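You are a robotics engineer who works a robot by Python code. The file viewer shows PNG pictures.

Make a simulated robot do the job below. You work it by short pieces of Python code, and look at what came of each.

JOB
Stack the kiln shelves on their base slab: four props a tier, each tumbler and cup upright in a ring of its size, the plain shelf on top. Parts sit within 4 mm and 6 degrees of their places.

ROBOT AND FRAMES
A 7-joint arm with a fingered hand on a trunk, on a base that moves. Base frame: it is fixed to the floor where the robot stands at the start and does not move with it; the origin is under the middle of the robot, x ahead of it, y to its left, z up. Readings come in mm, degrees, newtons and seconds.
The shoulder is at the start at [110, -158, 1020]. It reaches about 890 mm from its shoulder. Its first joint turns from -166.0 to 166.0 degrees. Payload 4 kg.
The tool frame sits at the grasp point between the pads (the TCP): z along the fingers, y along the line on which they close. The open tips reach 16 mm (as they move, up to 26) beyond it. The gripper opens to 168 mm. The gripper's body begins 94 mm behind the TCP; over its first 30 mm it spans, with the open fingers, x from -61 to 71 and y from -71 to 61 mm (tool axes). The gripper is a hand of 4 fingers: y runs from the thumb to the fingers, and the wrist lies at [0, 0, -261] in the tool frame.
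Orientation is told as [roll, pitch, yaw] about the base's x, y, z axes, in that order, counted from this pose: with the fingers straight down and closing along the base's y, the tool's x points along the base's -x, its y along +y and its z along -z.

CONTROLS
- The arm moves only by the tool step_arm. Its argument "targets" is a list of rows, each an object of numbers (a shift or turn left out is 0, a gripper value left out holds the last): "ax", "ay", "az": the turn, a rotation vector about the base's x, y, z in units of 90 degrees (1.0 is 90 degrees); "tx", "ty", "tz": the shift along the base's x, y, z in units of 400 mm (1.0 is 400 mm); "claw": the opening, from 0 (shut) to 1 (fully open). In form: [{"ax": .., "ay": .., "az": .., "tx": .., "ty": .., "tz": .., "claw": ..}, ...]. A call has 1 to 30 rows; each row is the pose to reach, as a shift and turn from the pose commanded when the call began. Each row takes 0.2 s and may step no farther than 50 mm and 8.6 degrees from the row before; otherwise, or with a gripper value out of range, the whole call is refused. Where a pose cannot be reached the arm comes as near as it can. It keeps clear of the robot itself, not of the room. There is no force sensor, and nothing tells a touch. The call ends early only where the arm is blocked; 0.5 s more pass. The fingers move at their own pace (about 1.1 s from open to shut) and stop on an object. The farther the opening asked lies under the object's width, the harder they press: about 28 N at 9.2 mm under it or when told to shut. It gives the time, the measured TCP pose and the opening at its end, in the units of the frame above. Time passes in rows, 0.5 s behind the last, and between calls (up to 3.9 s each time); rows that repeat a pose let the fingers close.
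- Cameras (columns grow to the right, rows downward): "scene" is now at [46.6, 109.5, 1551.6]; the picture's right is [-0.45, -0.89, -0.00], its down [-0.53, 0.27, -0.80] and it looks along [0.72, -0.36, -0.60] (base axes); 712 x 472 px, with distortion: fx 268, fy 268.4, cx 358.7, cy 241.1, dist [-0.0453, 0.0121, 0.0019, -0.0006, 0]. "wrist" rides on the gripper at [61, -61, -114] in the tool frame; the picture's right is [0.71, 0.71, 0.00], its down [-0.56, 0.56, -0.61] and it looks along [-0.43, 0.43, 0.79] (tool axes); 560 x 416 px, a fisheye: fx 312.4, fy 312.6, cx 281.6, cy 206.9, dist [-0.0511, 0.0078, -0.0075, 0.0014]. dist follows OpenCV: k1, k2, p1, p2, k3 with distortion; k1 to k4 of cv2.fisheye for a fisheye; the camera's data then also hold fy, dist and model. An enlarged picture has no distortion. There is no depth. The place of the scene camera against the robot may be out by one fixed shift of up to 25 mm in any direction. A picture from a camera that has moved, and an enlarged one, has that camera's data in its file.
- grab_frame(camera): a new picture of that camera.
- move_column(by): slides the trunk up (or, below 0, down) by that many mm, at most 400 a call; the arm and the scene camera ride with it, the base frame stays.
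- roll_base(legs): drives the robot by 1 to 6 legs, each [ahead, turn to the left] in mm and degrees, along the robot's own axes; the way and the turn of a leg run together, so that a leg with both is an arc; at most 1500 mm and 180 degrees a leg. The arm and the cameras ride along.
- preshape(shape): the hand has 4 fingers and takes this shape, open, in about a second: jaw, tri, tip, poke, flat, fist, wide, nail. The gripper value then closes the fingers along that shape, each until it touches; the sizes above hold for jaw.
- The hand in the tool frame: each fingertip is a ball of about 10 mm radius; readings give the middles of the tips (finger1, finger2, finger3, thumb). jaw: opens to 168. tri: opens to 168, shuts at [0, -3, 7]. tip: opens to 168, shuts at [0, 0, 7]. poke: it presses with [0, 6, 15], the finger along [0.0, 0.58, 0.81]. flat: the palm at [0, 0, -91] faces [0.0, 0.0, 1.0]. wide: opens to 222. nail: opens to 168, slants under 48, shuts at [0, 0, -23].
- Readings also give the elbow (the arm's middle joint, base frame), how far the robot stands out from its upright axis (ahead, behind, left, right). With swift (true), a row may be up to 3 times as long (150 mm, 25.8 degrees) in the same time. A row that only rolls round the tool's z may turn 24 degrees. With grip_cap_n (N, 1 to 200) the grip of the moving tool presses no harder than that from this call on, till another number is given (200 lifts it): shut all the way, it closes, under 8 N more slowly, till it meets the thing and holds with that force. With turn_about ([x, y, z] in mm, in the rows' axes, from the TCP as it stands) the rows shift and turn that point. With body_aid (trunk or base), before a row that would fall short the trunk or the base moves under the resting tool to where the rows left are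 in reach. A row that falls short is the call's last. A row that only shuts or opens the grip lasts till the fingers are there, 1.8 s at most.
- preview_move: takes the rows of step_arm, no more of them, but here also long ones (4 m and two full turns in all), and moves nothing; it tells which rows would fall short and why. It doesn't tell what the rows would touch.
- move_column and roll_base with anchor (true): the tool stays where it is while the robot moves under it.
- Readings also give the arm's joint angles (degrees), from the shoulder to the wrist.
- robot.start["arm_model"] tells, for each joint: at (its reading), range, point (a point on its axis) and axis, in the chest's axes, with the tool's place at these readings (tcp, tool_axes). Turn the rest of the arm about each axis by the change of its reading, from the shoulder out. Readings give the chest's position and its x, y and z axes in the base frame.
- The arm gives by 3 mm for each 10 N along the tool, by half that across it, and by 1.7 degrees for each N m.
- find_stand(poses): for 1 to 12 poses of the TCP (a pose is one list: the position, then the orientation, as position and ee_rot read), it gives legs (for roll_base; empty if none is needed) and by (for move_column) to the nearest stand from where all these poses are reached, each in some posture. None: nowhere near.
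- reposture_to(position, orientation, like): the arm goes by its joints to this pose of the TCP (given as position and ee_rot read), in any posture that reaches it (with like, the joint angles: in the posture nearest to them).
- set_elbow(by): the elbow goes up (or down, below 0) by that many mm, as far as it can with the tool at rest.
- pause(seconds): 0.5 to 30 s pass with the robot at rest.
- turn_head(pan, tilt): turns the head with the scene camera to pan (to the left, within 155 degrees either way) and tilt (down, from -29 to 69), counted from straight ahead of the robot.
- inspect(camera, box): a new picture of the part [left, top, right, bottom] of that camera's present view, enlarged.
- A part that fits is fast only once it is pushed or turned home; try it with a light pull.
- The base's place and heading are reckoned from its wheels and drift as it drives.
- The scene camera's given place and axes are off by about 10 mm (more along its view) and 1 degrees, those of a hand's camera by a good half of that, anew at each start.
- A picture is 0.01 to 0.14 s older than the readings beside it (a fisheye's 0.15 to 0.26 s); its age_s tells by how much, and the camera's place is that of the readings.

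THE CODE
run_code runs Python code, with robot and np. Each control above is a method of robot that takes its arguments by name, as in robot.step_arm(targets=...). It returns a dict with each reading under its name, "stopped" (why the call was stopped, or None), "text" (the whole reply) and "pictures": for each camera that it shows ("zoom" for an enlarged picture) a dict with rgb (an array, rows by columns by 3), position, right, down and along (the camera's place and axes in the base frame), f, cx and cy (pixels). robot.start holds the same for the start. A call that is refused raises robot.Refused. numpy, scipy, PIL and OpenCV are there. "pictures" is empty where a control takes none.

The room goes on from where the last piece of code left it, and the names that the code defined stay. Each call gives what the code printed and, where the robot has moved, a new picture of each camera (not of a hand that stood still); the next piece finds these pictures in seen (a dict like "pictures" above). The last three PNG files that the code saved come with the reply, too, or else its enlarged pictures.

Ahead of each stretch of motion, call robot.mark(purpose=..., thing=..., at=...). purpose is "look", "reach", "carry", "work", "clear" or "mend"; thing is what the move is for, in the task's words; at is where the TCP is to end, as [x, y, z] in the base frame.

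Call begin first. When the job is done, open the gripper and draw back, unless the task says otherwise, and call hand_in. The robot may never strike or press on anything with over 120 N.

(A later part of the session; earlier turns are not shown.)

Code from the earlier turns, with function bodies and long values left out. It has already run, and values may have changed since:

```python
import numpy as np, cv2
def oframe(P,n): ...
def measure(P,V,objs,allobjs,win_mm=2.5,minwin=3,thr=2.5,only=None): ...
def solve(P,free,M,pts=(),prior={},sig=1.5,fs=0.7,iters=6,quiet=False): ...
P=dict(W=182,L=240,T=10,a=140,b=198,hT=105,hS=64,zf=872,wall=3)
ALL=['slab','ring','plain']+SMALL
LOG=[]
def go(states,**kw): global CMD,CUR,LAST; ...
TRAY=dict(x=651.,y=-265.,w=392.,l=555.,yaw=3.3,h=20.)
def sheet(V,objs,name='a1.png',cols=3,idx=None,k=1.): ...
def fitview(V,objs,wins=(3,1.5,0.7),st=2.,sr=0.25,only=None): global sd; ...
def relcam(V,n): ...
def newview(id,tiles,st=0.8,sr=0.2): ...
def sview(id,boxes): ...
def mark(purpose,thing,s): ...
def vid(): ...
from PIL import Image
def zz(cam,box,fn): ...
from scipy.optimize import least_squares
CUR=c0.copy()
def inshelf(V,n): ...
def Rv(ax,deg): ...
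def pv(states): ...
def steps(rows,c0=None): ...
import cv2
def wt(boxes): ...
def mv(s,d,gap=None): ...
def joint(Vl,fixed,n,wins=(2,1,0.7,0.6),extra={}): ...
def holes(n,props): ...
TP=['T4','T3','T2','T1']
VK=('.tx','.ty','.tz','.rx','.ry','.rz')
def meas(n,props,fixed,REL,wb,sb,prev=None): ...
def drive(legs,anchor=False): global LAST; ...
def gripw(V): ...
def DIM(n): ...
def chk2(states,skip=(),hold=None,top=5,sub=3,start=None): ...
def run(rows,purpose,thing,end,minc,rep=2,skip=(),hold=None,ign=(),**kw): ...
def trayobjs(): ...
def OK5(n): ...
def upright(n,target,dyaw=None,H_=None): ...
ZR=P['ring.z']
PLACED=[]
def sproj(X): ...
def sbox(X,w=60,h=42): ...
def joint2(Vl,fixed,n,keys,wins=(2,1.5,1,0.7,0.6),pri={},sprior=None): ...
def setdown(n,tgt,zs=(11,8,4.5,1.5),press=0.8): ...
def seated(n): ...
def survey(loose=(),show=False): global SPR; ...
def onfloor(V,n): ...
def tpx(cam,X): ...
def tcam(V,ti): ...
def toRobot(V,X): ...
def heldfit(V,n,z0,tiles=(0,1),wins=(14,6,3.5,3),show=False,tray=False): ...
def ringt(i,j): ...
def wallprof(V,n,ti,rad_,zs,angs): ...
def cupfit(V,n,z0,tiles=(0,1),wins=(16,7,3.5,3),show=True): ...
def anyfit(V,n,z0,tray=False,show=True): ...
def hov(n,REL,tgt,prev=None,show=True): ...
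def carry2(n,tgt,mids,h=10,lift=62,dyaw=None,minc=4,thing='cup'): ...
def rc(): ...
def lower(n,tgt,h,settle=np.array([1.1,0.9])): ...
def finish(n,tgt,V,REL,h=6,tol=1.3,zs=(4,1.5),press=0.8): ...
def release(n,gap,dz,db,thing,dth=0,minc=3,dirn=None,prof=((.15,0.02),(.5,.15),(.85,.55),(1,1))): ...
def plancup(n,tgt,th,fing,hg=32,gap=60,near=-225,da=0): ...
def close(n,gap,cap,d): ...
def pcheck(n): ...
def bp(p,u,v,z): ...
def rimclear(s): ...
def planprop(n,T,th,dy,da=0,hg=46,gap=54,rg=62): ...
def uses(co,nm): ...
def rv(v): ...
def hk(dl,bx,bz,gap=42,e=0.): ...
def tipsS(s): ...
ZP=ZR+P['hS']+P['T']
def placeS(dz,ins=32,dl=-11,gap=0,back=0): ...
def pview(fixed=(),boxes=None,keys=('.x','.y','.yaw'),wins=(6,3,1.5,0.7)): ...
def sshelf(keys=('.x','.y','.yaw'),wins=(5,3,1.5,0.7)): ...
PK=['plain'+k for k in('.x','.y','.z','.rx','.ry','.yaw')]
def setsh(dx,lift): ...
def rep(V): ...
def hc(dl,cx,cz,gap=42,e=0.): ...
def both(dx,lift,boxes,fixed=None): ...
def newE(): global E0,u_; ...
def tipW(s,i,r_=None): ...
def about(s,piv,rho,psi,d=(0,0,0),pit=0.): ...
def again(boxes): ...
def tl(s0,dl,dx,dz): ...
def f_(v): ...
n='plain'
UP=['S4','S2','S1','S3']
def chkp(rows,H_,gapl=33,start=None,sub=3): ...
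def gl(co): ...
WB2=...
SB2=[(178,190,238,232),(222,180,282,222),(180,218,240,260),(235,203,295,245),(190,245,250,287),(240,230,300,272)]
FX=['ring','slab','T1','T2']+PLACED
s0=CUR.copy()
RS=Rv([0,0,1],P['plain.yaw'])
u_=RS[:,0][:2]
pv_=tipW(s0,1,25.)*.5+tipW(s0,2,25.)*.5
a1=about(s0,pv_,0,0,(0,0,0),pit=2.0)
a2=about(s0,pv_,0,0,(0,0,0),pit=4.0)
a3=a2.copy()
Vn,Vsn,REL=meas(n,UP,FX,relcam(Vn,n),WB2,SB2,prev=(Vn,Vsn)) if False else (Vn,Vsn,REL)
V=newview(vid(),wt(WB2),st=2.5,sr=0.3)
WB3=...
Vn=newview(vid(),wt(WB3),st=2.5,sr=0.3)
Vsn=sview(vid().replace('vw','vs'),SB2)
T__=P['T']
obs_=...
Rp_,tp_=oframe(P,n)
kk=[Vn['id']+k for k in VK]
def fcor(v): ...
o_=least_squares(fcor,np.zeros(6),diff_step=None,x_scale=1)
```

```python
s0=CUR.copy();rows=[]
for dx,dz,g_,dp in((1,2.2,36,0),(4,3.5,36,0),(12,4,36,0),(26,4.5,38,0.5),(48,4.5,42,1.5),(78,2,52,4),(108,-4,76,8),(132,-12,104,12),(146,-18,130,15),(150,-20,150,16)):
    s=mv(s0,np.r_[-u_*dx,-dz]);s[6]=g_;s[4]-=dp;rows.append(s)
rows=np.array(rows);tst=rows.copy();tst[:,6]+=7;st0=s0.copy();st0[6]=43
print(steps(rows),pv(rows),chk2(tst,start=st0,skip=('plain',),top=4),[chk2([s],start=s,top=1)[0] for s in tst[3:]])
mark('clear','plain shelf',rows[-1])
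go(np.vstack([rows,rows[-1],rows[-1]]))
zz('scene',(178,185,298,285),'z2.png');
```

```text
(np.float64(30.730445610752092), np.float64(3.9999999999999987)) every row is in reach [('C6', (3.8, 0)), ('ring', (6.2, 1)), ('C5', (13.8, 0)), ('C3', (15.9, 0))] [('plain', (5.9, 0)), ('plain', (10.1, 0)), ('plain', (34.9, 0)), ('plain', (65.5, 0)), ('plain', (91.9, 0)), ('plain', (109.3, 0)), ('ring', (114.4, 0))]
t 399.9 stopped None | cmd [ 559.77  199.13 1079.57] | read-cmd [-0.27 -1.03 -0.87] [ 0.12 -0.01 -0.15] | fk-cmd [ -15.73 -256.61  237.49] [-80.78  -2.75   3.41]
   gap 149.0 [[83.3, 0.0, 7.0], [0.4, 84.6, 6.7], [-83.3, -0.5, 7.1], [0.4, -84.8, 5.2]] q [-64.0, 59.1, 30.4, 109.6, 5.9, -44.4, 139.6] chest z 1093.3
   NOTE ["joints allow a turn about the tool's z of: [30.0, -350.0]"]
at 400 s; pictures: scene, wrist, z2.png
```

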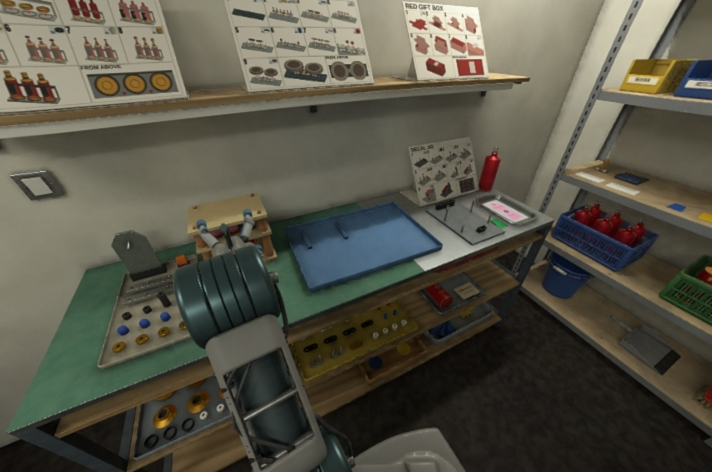

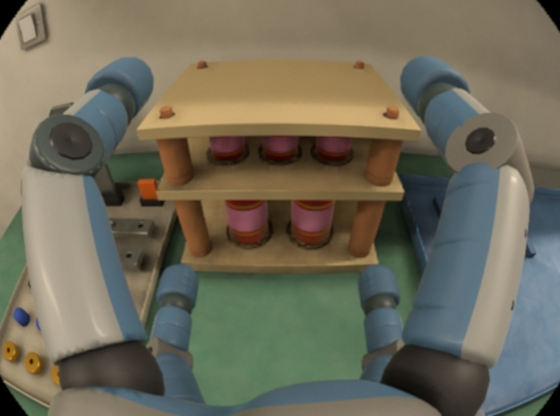

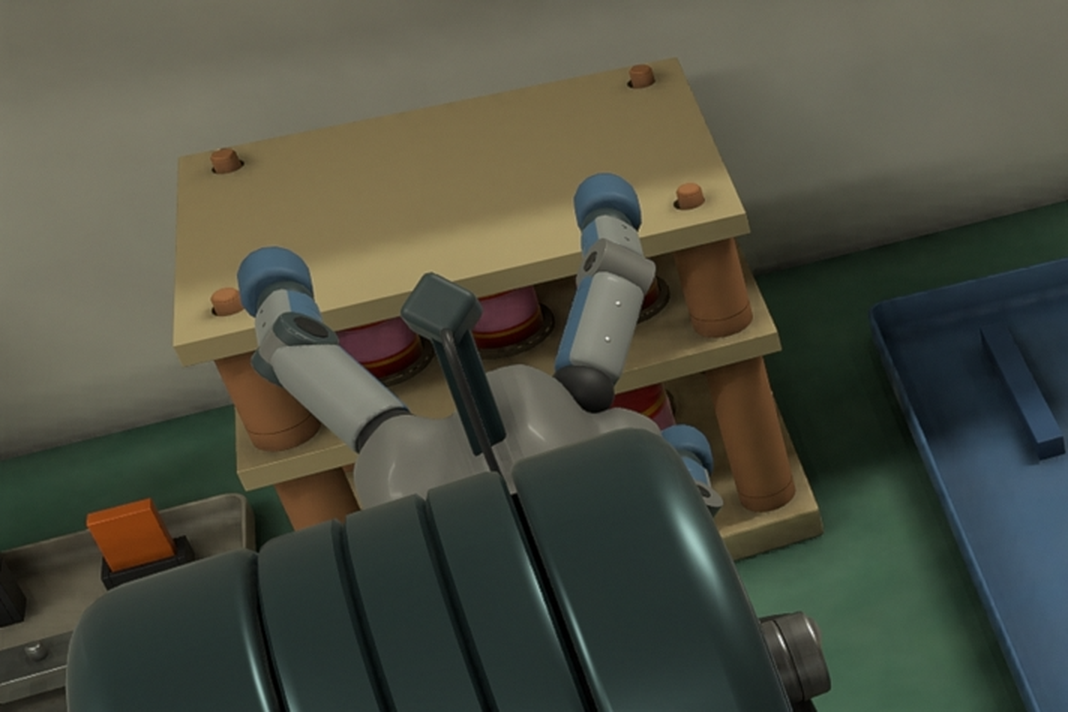

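```python
MAP=dict(P)
WB4=[(130,50,250,150),(220,45,340,145),(310,50,430,150),(135,110,255,210),(220,110,340,210),(305,110,425,210),(165,185,275,285),(285,185,395,285)]
V=newview(vid(),wt(WB4),st=2.5,sr=0.3);Vs=sview(vid().replace('vw','vs'),[(180,192,240,234),(222,185,282,227),(235,210,295,252),(240,232,300,274),(180,220,240,262)])
for k in VK: P[Vs['id']+k]=P['vs169'+k]
P['plain.z']=ZP;P['plain.rx']=P['plain.ry']=0.
Us=['U1','U2','U3','U4'];objs=['slab','ring','plain']+TP+PLACED+Us
fitview(V,objs,wins=(4,2,1,0.7),st=2.5,sr=0.25);fitview(Vs,objs,wins=(3,1.5,0.8),st=4,sr=0.25)
nearU=[u for u in Us if P[u+'.x']<P['slab.x']];loose=['T1','T2','S1','S3','C3','C5','C6']+nearU
free=[m+k for m in('ring','plain') for k in('.x','.y','.z','.yaw')]+['plain.rx','plain.ry']+[m+k for m in loose for k in('.x','.y')]
vks=[V_['id']+k for V_ in(V,Vs) for k in VK]
pr={k:(0.,3. if k[-2]=='t' else .25) for k in vks};pr.update({k:(MAP[k],2.) for k in free if k[-2:] in('.x','.y')})
for w in(2,1.2,0.8,0.6):
    M=list(measure(P,V,objs,ALL,win_mm=w))+list(measure(P,Vs,objs,ALL,win_mm=w));solve(P,free+vks,M,prior=pr,quiet=(w!=0.6))
Rs_=Rv([0,0,1],P['slab.yaw'])[:2,:2];rel=lambda m,Q=P:(np.array([Q[m+'.x'],Q[m+'.y']])-[Q['slab.x'],Q['slab.y']])@Rs_
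for m in['ring','plain']+TP+UP+['C1','C2','C3','C4','C5','C6']+Us:
    print(m,rel(m).round(1),'before',rel(m,MAP).round(1),round(P.get(m+'.z',0)-P['slab.z'],1),round(P[m+'.yaw']-P['slab.yaw'],2) if m+'.yaw' in P else '')
print(P['plain.rx'],P['plain.ry'],{k:round(float(P[k]),2) for k in P if k.startswith('slab') or k.startswith('ring.')})
zz('wrist',(125,45,435,285),'z1.png');sheet(V,objs,'a1.png',cols=4)
```

```text
n 1170 median|r| 0.62 >1.5px 0.22
   vw179.tx -0.50±0.13, vw179.ty -0.79±0.34, vw179.tz 0.82±0.14, vw179.rx 0.12±0.03, vw179.ry 0.05±0.03, vw179.rz 0.04±0.05
n 814 median|r| 0.6 >1.5px 0.15
   vs180.tx -0.65±0.49, vs180.ty -1.75±1.02, vs180.tz 1.40±0.75, vs180.rx 0.05±0.03, vs180.ry 0.05±0.04, vs180.rz 0.07±0.05
n 1991 median|r| 0.32 >1.5px 0.09
ring [ 2.4 -0.5] before [ 1.6 -0.4] 116.2 0.31
plain [2.8 0.4] before [2.8 0.4] 187.8 0.06
T4 [ 72.6 101.8] before [ 72.6 101.8] 0.0 
T3 [  73.1 -103. ] before [  73.1 -103. ] 0.0 
T2 [ -70.3 -102.5] before [ -70.8 -102.4] 0.0 
T1 [-71.9 101.2] before [-72.  101.5] 0.0 
S4 [ 73.4 102.4] before [ 73.4 102.4] 116.6 
S2 [  74.1 -102.9] before [  74.1 -102.9] 116.6 
S1 [ -70.6 -102.8] before [ -71.1 -103.2] 116.6 
S3 [-71.4 101.9] before [-71.1 101.9] 116.6 
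C1 [32.1 -0.1] before [32.1 -0.1] 116.6 
C2 [33.2 57.2] before [33.2 57.2] 116.6 
C3 [-29.5 -59. ] before [-29.  -59.3] 116.6 
C4 [ 33.5 -58.3] before [ 33.5 -58.3] 116.6 
C5 [-29.7  56.5] before [-29.7  57. ] 116.6 
C6 [-29.7  -1.2] before [-29.8  -0.9] 116.6 
U1 [-37.5 -41.1] before [-37.5 -40.9] 0.0 
U2 [-37.9  41. ] before [-37.6  41.2] 0.0 
U3 [ 39.2 -39.9] before [ 39.2 -39.9] 0.0 
U4 [40.4 39.9] before [40.4 39.9] 0.0 
-0.010879266201858164 0.020553424686966325 {'slab.t': 18.24, 'ring.h': 3.99, 'slab.x': 774.59, 'slab.y': 210.23, 'slab.z': 871.21, 'slab.yaw': 2.76, 'ring.x': 776.97, 'ring.y': 209.83, 'ring.z': 987.38, 'ring.yaw': 3.07, 'slab.e': 0.87, 'slab.t2': 17.3, 'ring.rx': 0.0, 'ring.ry': 0.0}
at 400 s; pictures: z1.png
```

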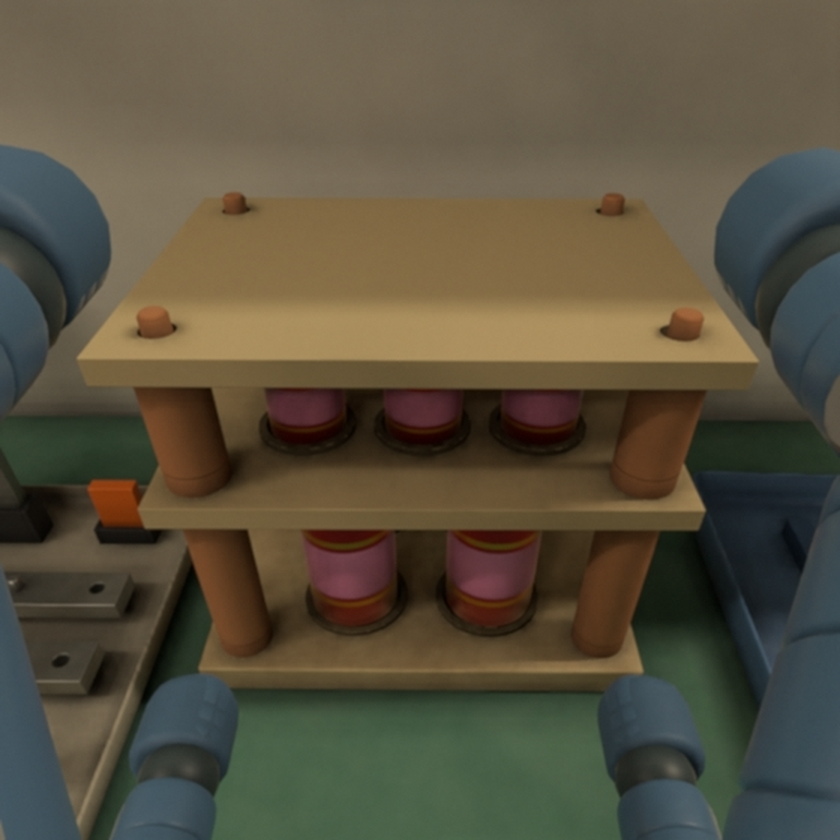

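```python
P['plain.z']=ZP;P['ring.z']=ZR
free2=[k for k in free if not k.endswith('.z')]+[m+k for m in('S2','S4') for k in('.x','.y')]
pr2={k:(0.,4. if k[-2]=='t' else .3) for k in vks}
for w in(1.5,1.0,0.7,0.6):
    M=list(measure(P,V,objs,ALL,win_mm=w))+list(measure(P,Vs,objs,ALL,win_mm=w));solve(P,free2+vks,M,prior=pr2,quiet=(w!=0.6))
for m in['ring','plain']+UP: print(m,rel(m).round(1))
pz=zz('scene',(275,190,455,310),'z2.png')
t0_=tcam(Vs,0);print(TRAY)
zz('wrist',(135,55,425,140),'z1.png');
```

```text
n 1998 median|r| 0.32 >1.5px 0.09
ring [ 1.9 -0.3]
plain [1.8 0.7]
S4 [ 74.7 103.1]
S2 [  76.1 -102.8]
S1 [ -70.5 -102.8]
S3 [-71.6 102.4]
{'x': np.float64(648.1608179001229), 'y': np.float64(-269.67765753856554), 'w': 392.0, 'l': 555.0, 'yaw': 2.92, 'h': 20.0}
at 400 s; pictures: z2.png, z1.png
```

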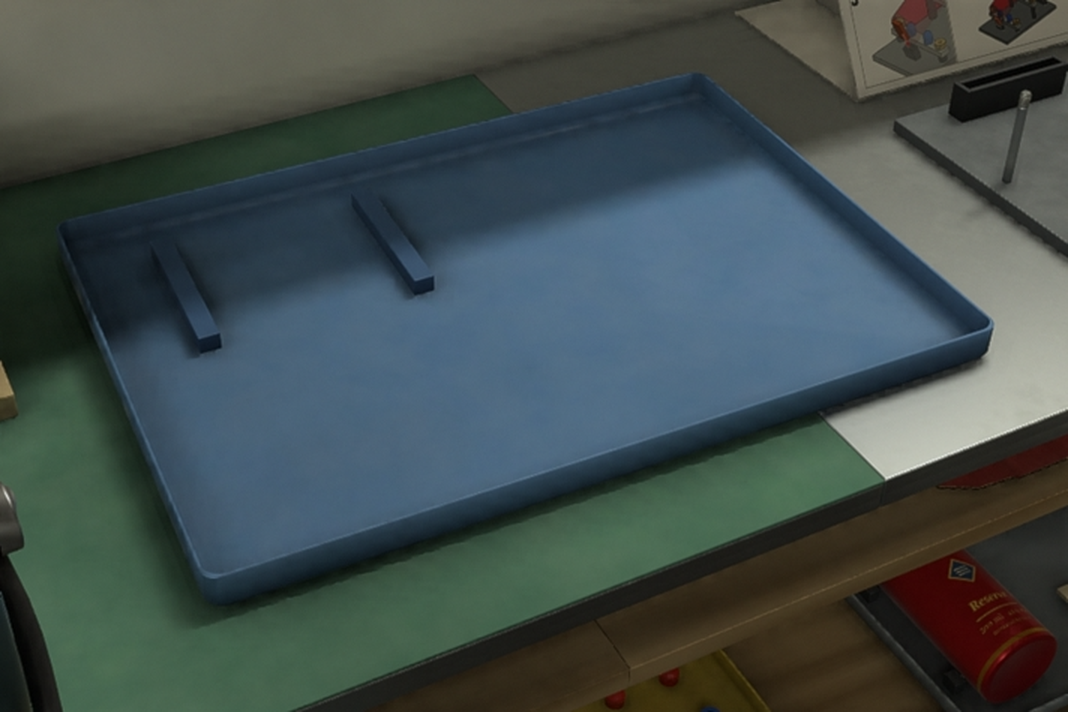

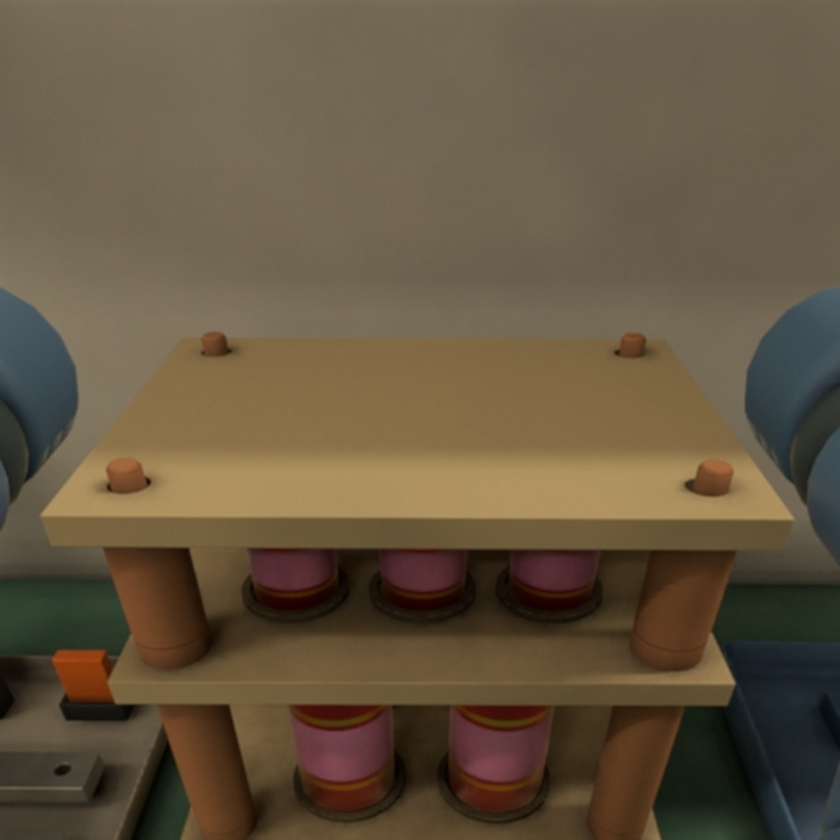

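```python
for m in('S2','S4'): P[m+'.x'],P[m+'.y']=MAP[m+'.x'],MAP[m+'.y']
Rp_,tp_=oframe(P,'plain');hs=np.array([[72,102,0],[72,-102,0],[-72,-102,0],[-72,102,0]])@Rp_.T+tp_
def tilebox(cam_,X):
    if cam_=='scene':
        q=sproj(X)[0];return None
out=[]
pins_w=[(202,66),(359,66),(392,113),(166,112)]
Vz=newview(vid(),wt([(u-12,v-12,u+12,v+12) for u,v in pins_w]),st=2.5,sr=0.3)
for k in VK: P[Vz['id']+k]=P[V['id']+k]
pins_s=[(203.4,207.6),(250,198),(255.4,211.5),(203.4,223)]
Vzs=sview(vid().replace('vw','vs'),[(int(u)-9,int(v)-6,int(u)+9,int(v)+6) for u,v in pins_s])
for k in VK: P[Vzs['id']+k]=P[Vs['id']+k]
ang=np.arange(60)*np.pi/30;circ=np.c_[np.cos(ang),np.sin(ang),0*ang]
for V_ in(Vz,Vzs):
    row=[]
    for i,m in enumerate(UP):
        cm=tcam(V_,i);im=np.clip(cm[2]['rgb']*1.5,0,255).astype(np.uint8).copy()
        for X__,colr in((hs[i]+8*circ,(0,255,0)),(np.r_[P[m+'.x'],P[m+'.y'],ZP]+6*circ,(0,255,255)),(np.r_[P[m+'.x'],P[m+'.y'],ZR+P['hS']+19-1]+6*circ,(255,255,0))):
            for q in tpx(cm,X__): cv2.circle(im,(int(round(q[0])),int(round(q[1]))),1,colr,-1)
        row.append(cv2.resize(im,(500,int(500*im.shape[0]/im.shape[1]))))
    out.append(np.hstack(row))
Image.fromarray(np.vstack(out)).save('z1.png')
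Vt=sview(vid().replace('vw','vs'),[(275,190,455,310)])
for k in VK: P[Vt['id']+k]=P[Vs['id']+k]
ct=tcam(Vt,0);cs_=[]
for uv_ in((60,222),(700,71),(995,325),(207,580)):
    cs_.append(least_squares(lambda v:tpx(ct,np.array([[v[0],v[1],875.5]]))[0]-np.array(uv_)/1.5,[650,-270]).x)
cs_=np.array(cs_);print(cs_.round(0),'centre shift',(cs_.mean(0)-[TRAY['x'],TRAY['y']]).round(0))
e_=(cs_[0]-cs_[3])+(cs_[1]-cs_[2]);print('yaw change',round(np.degrees(np.arctan2(e_[1],e_[0]))-TRAY['yaw'],1))
```

```text
[[ 870.   13.]
 [ 878. -544.]
 [ 480. -547.]
 [ 470.   11.]] centre shift [26.  3.]
yaw change -2.5
at 400 s; pictures: z1.png
```

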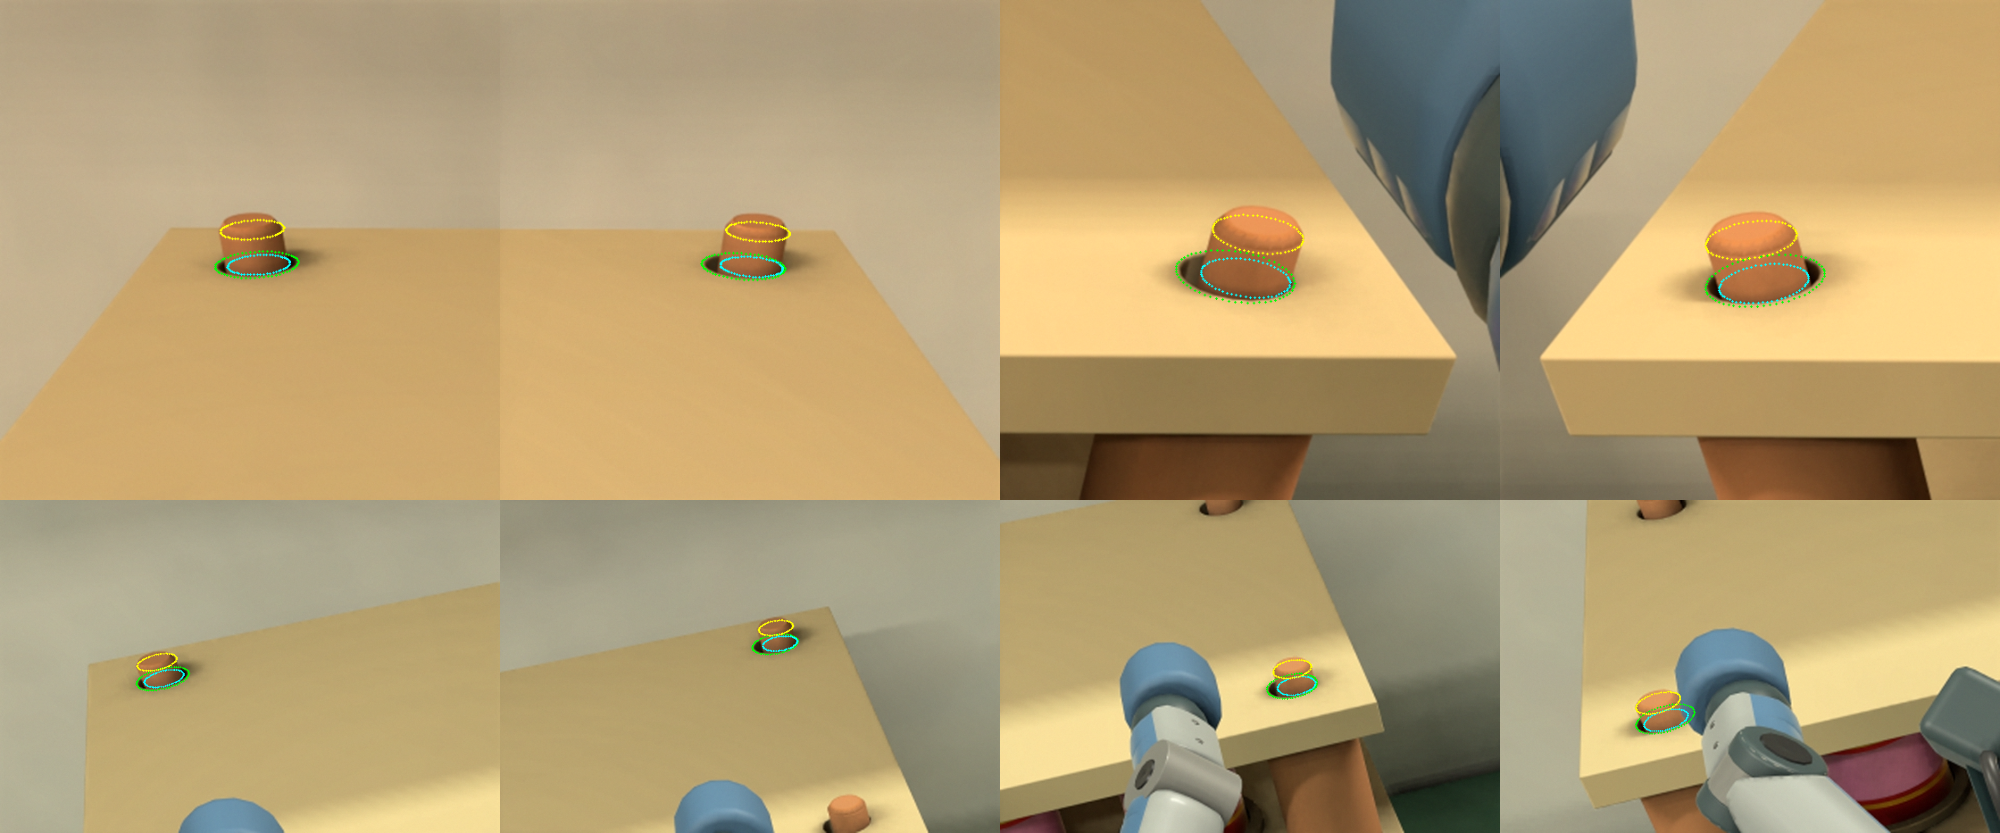

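Request:
hand_in()

```text
Handed in.
```

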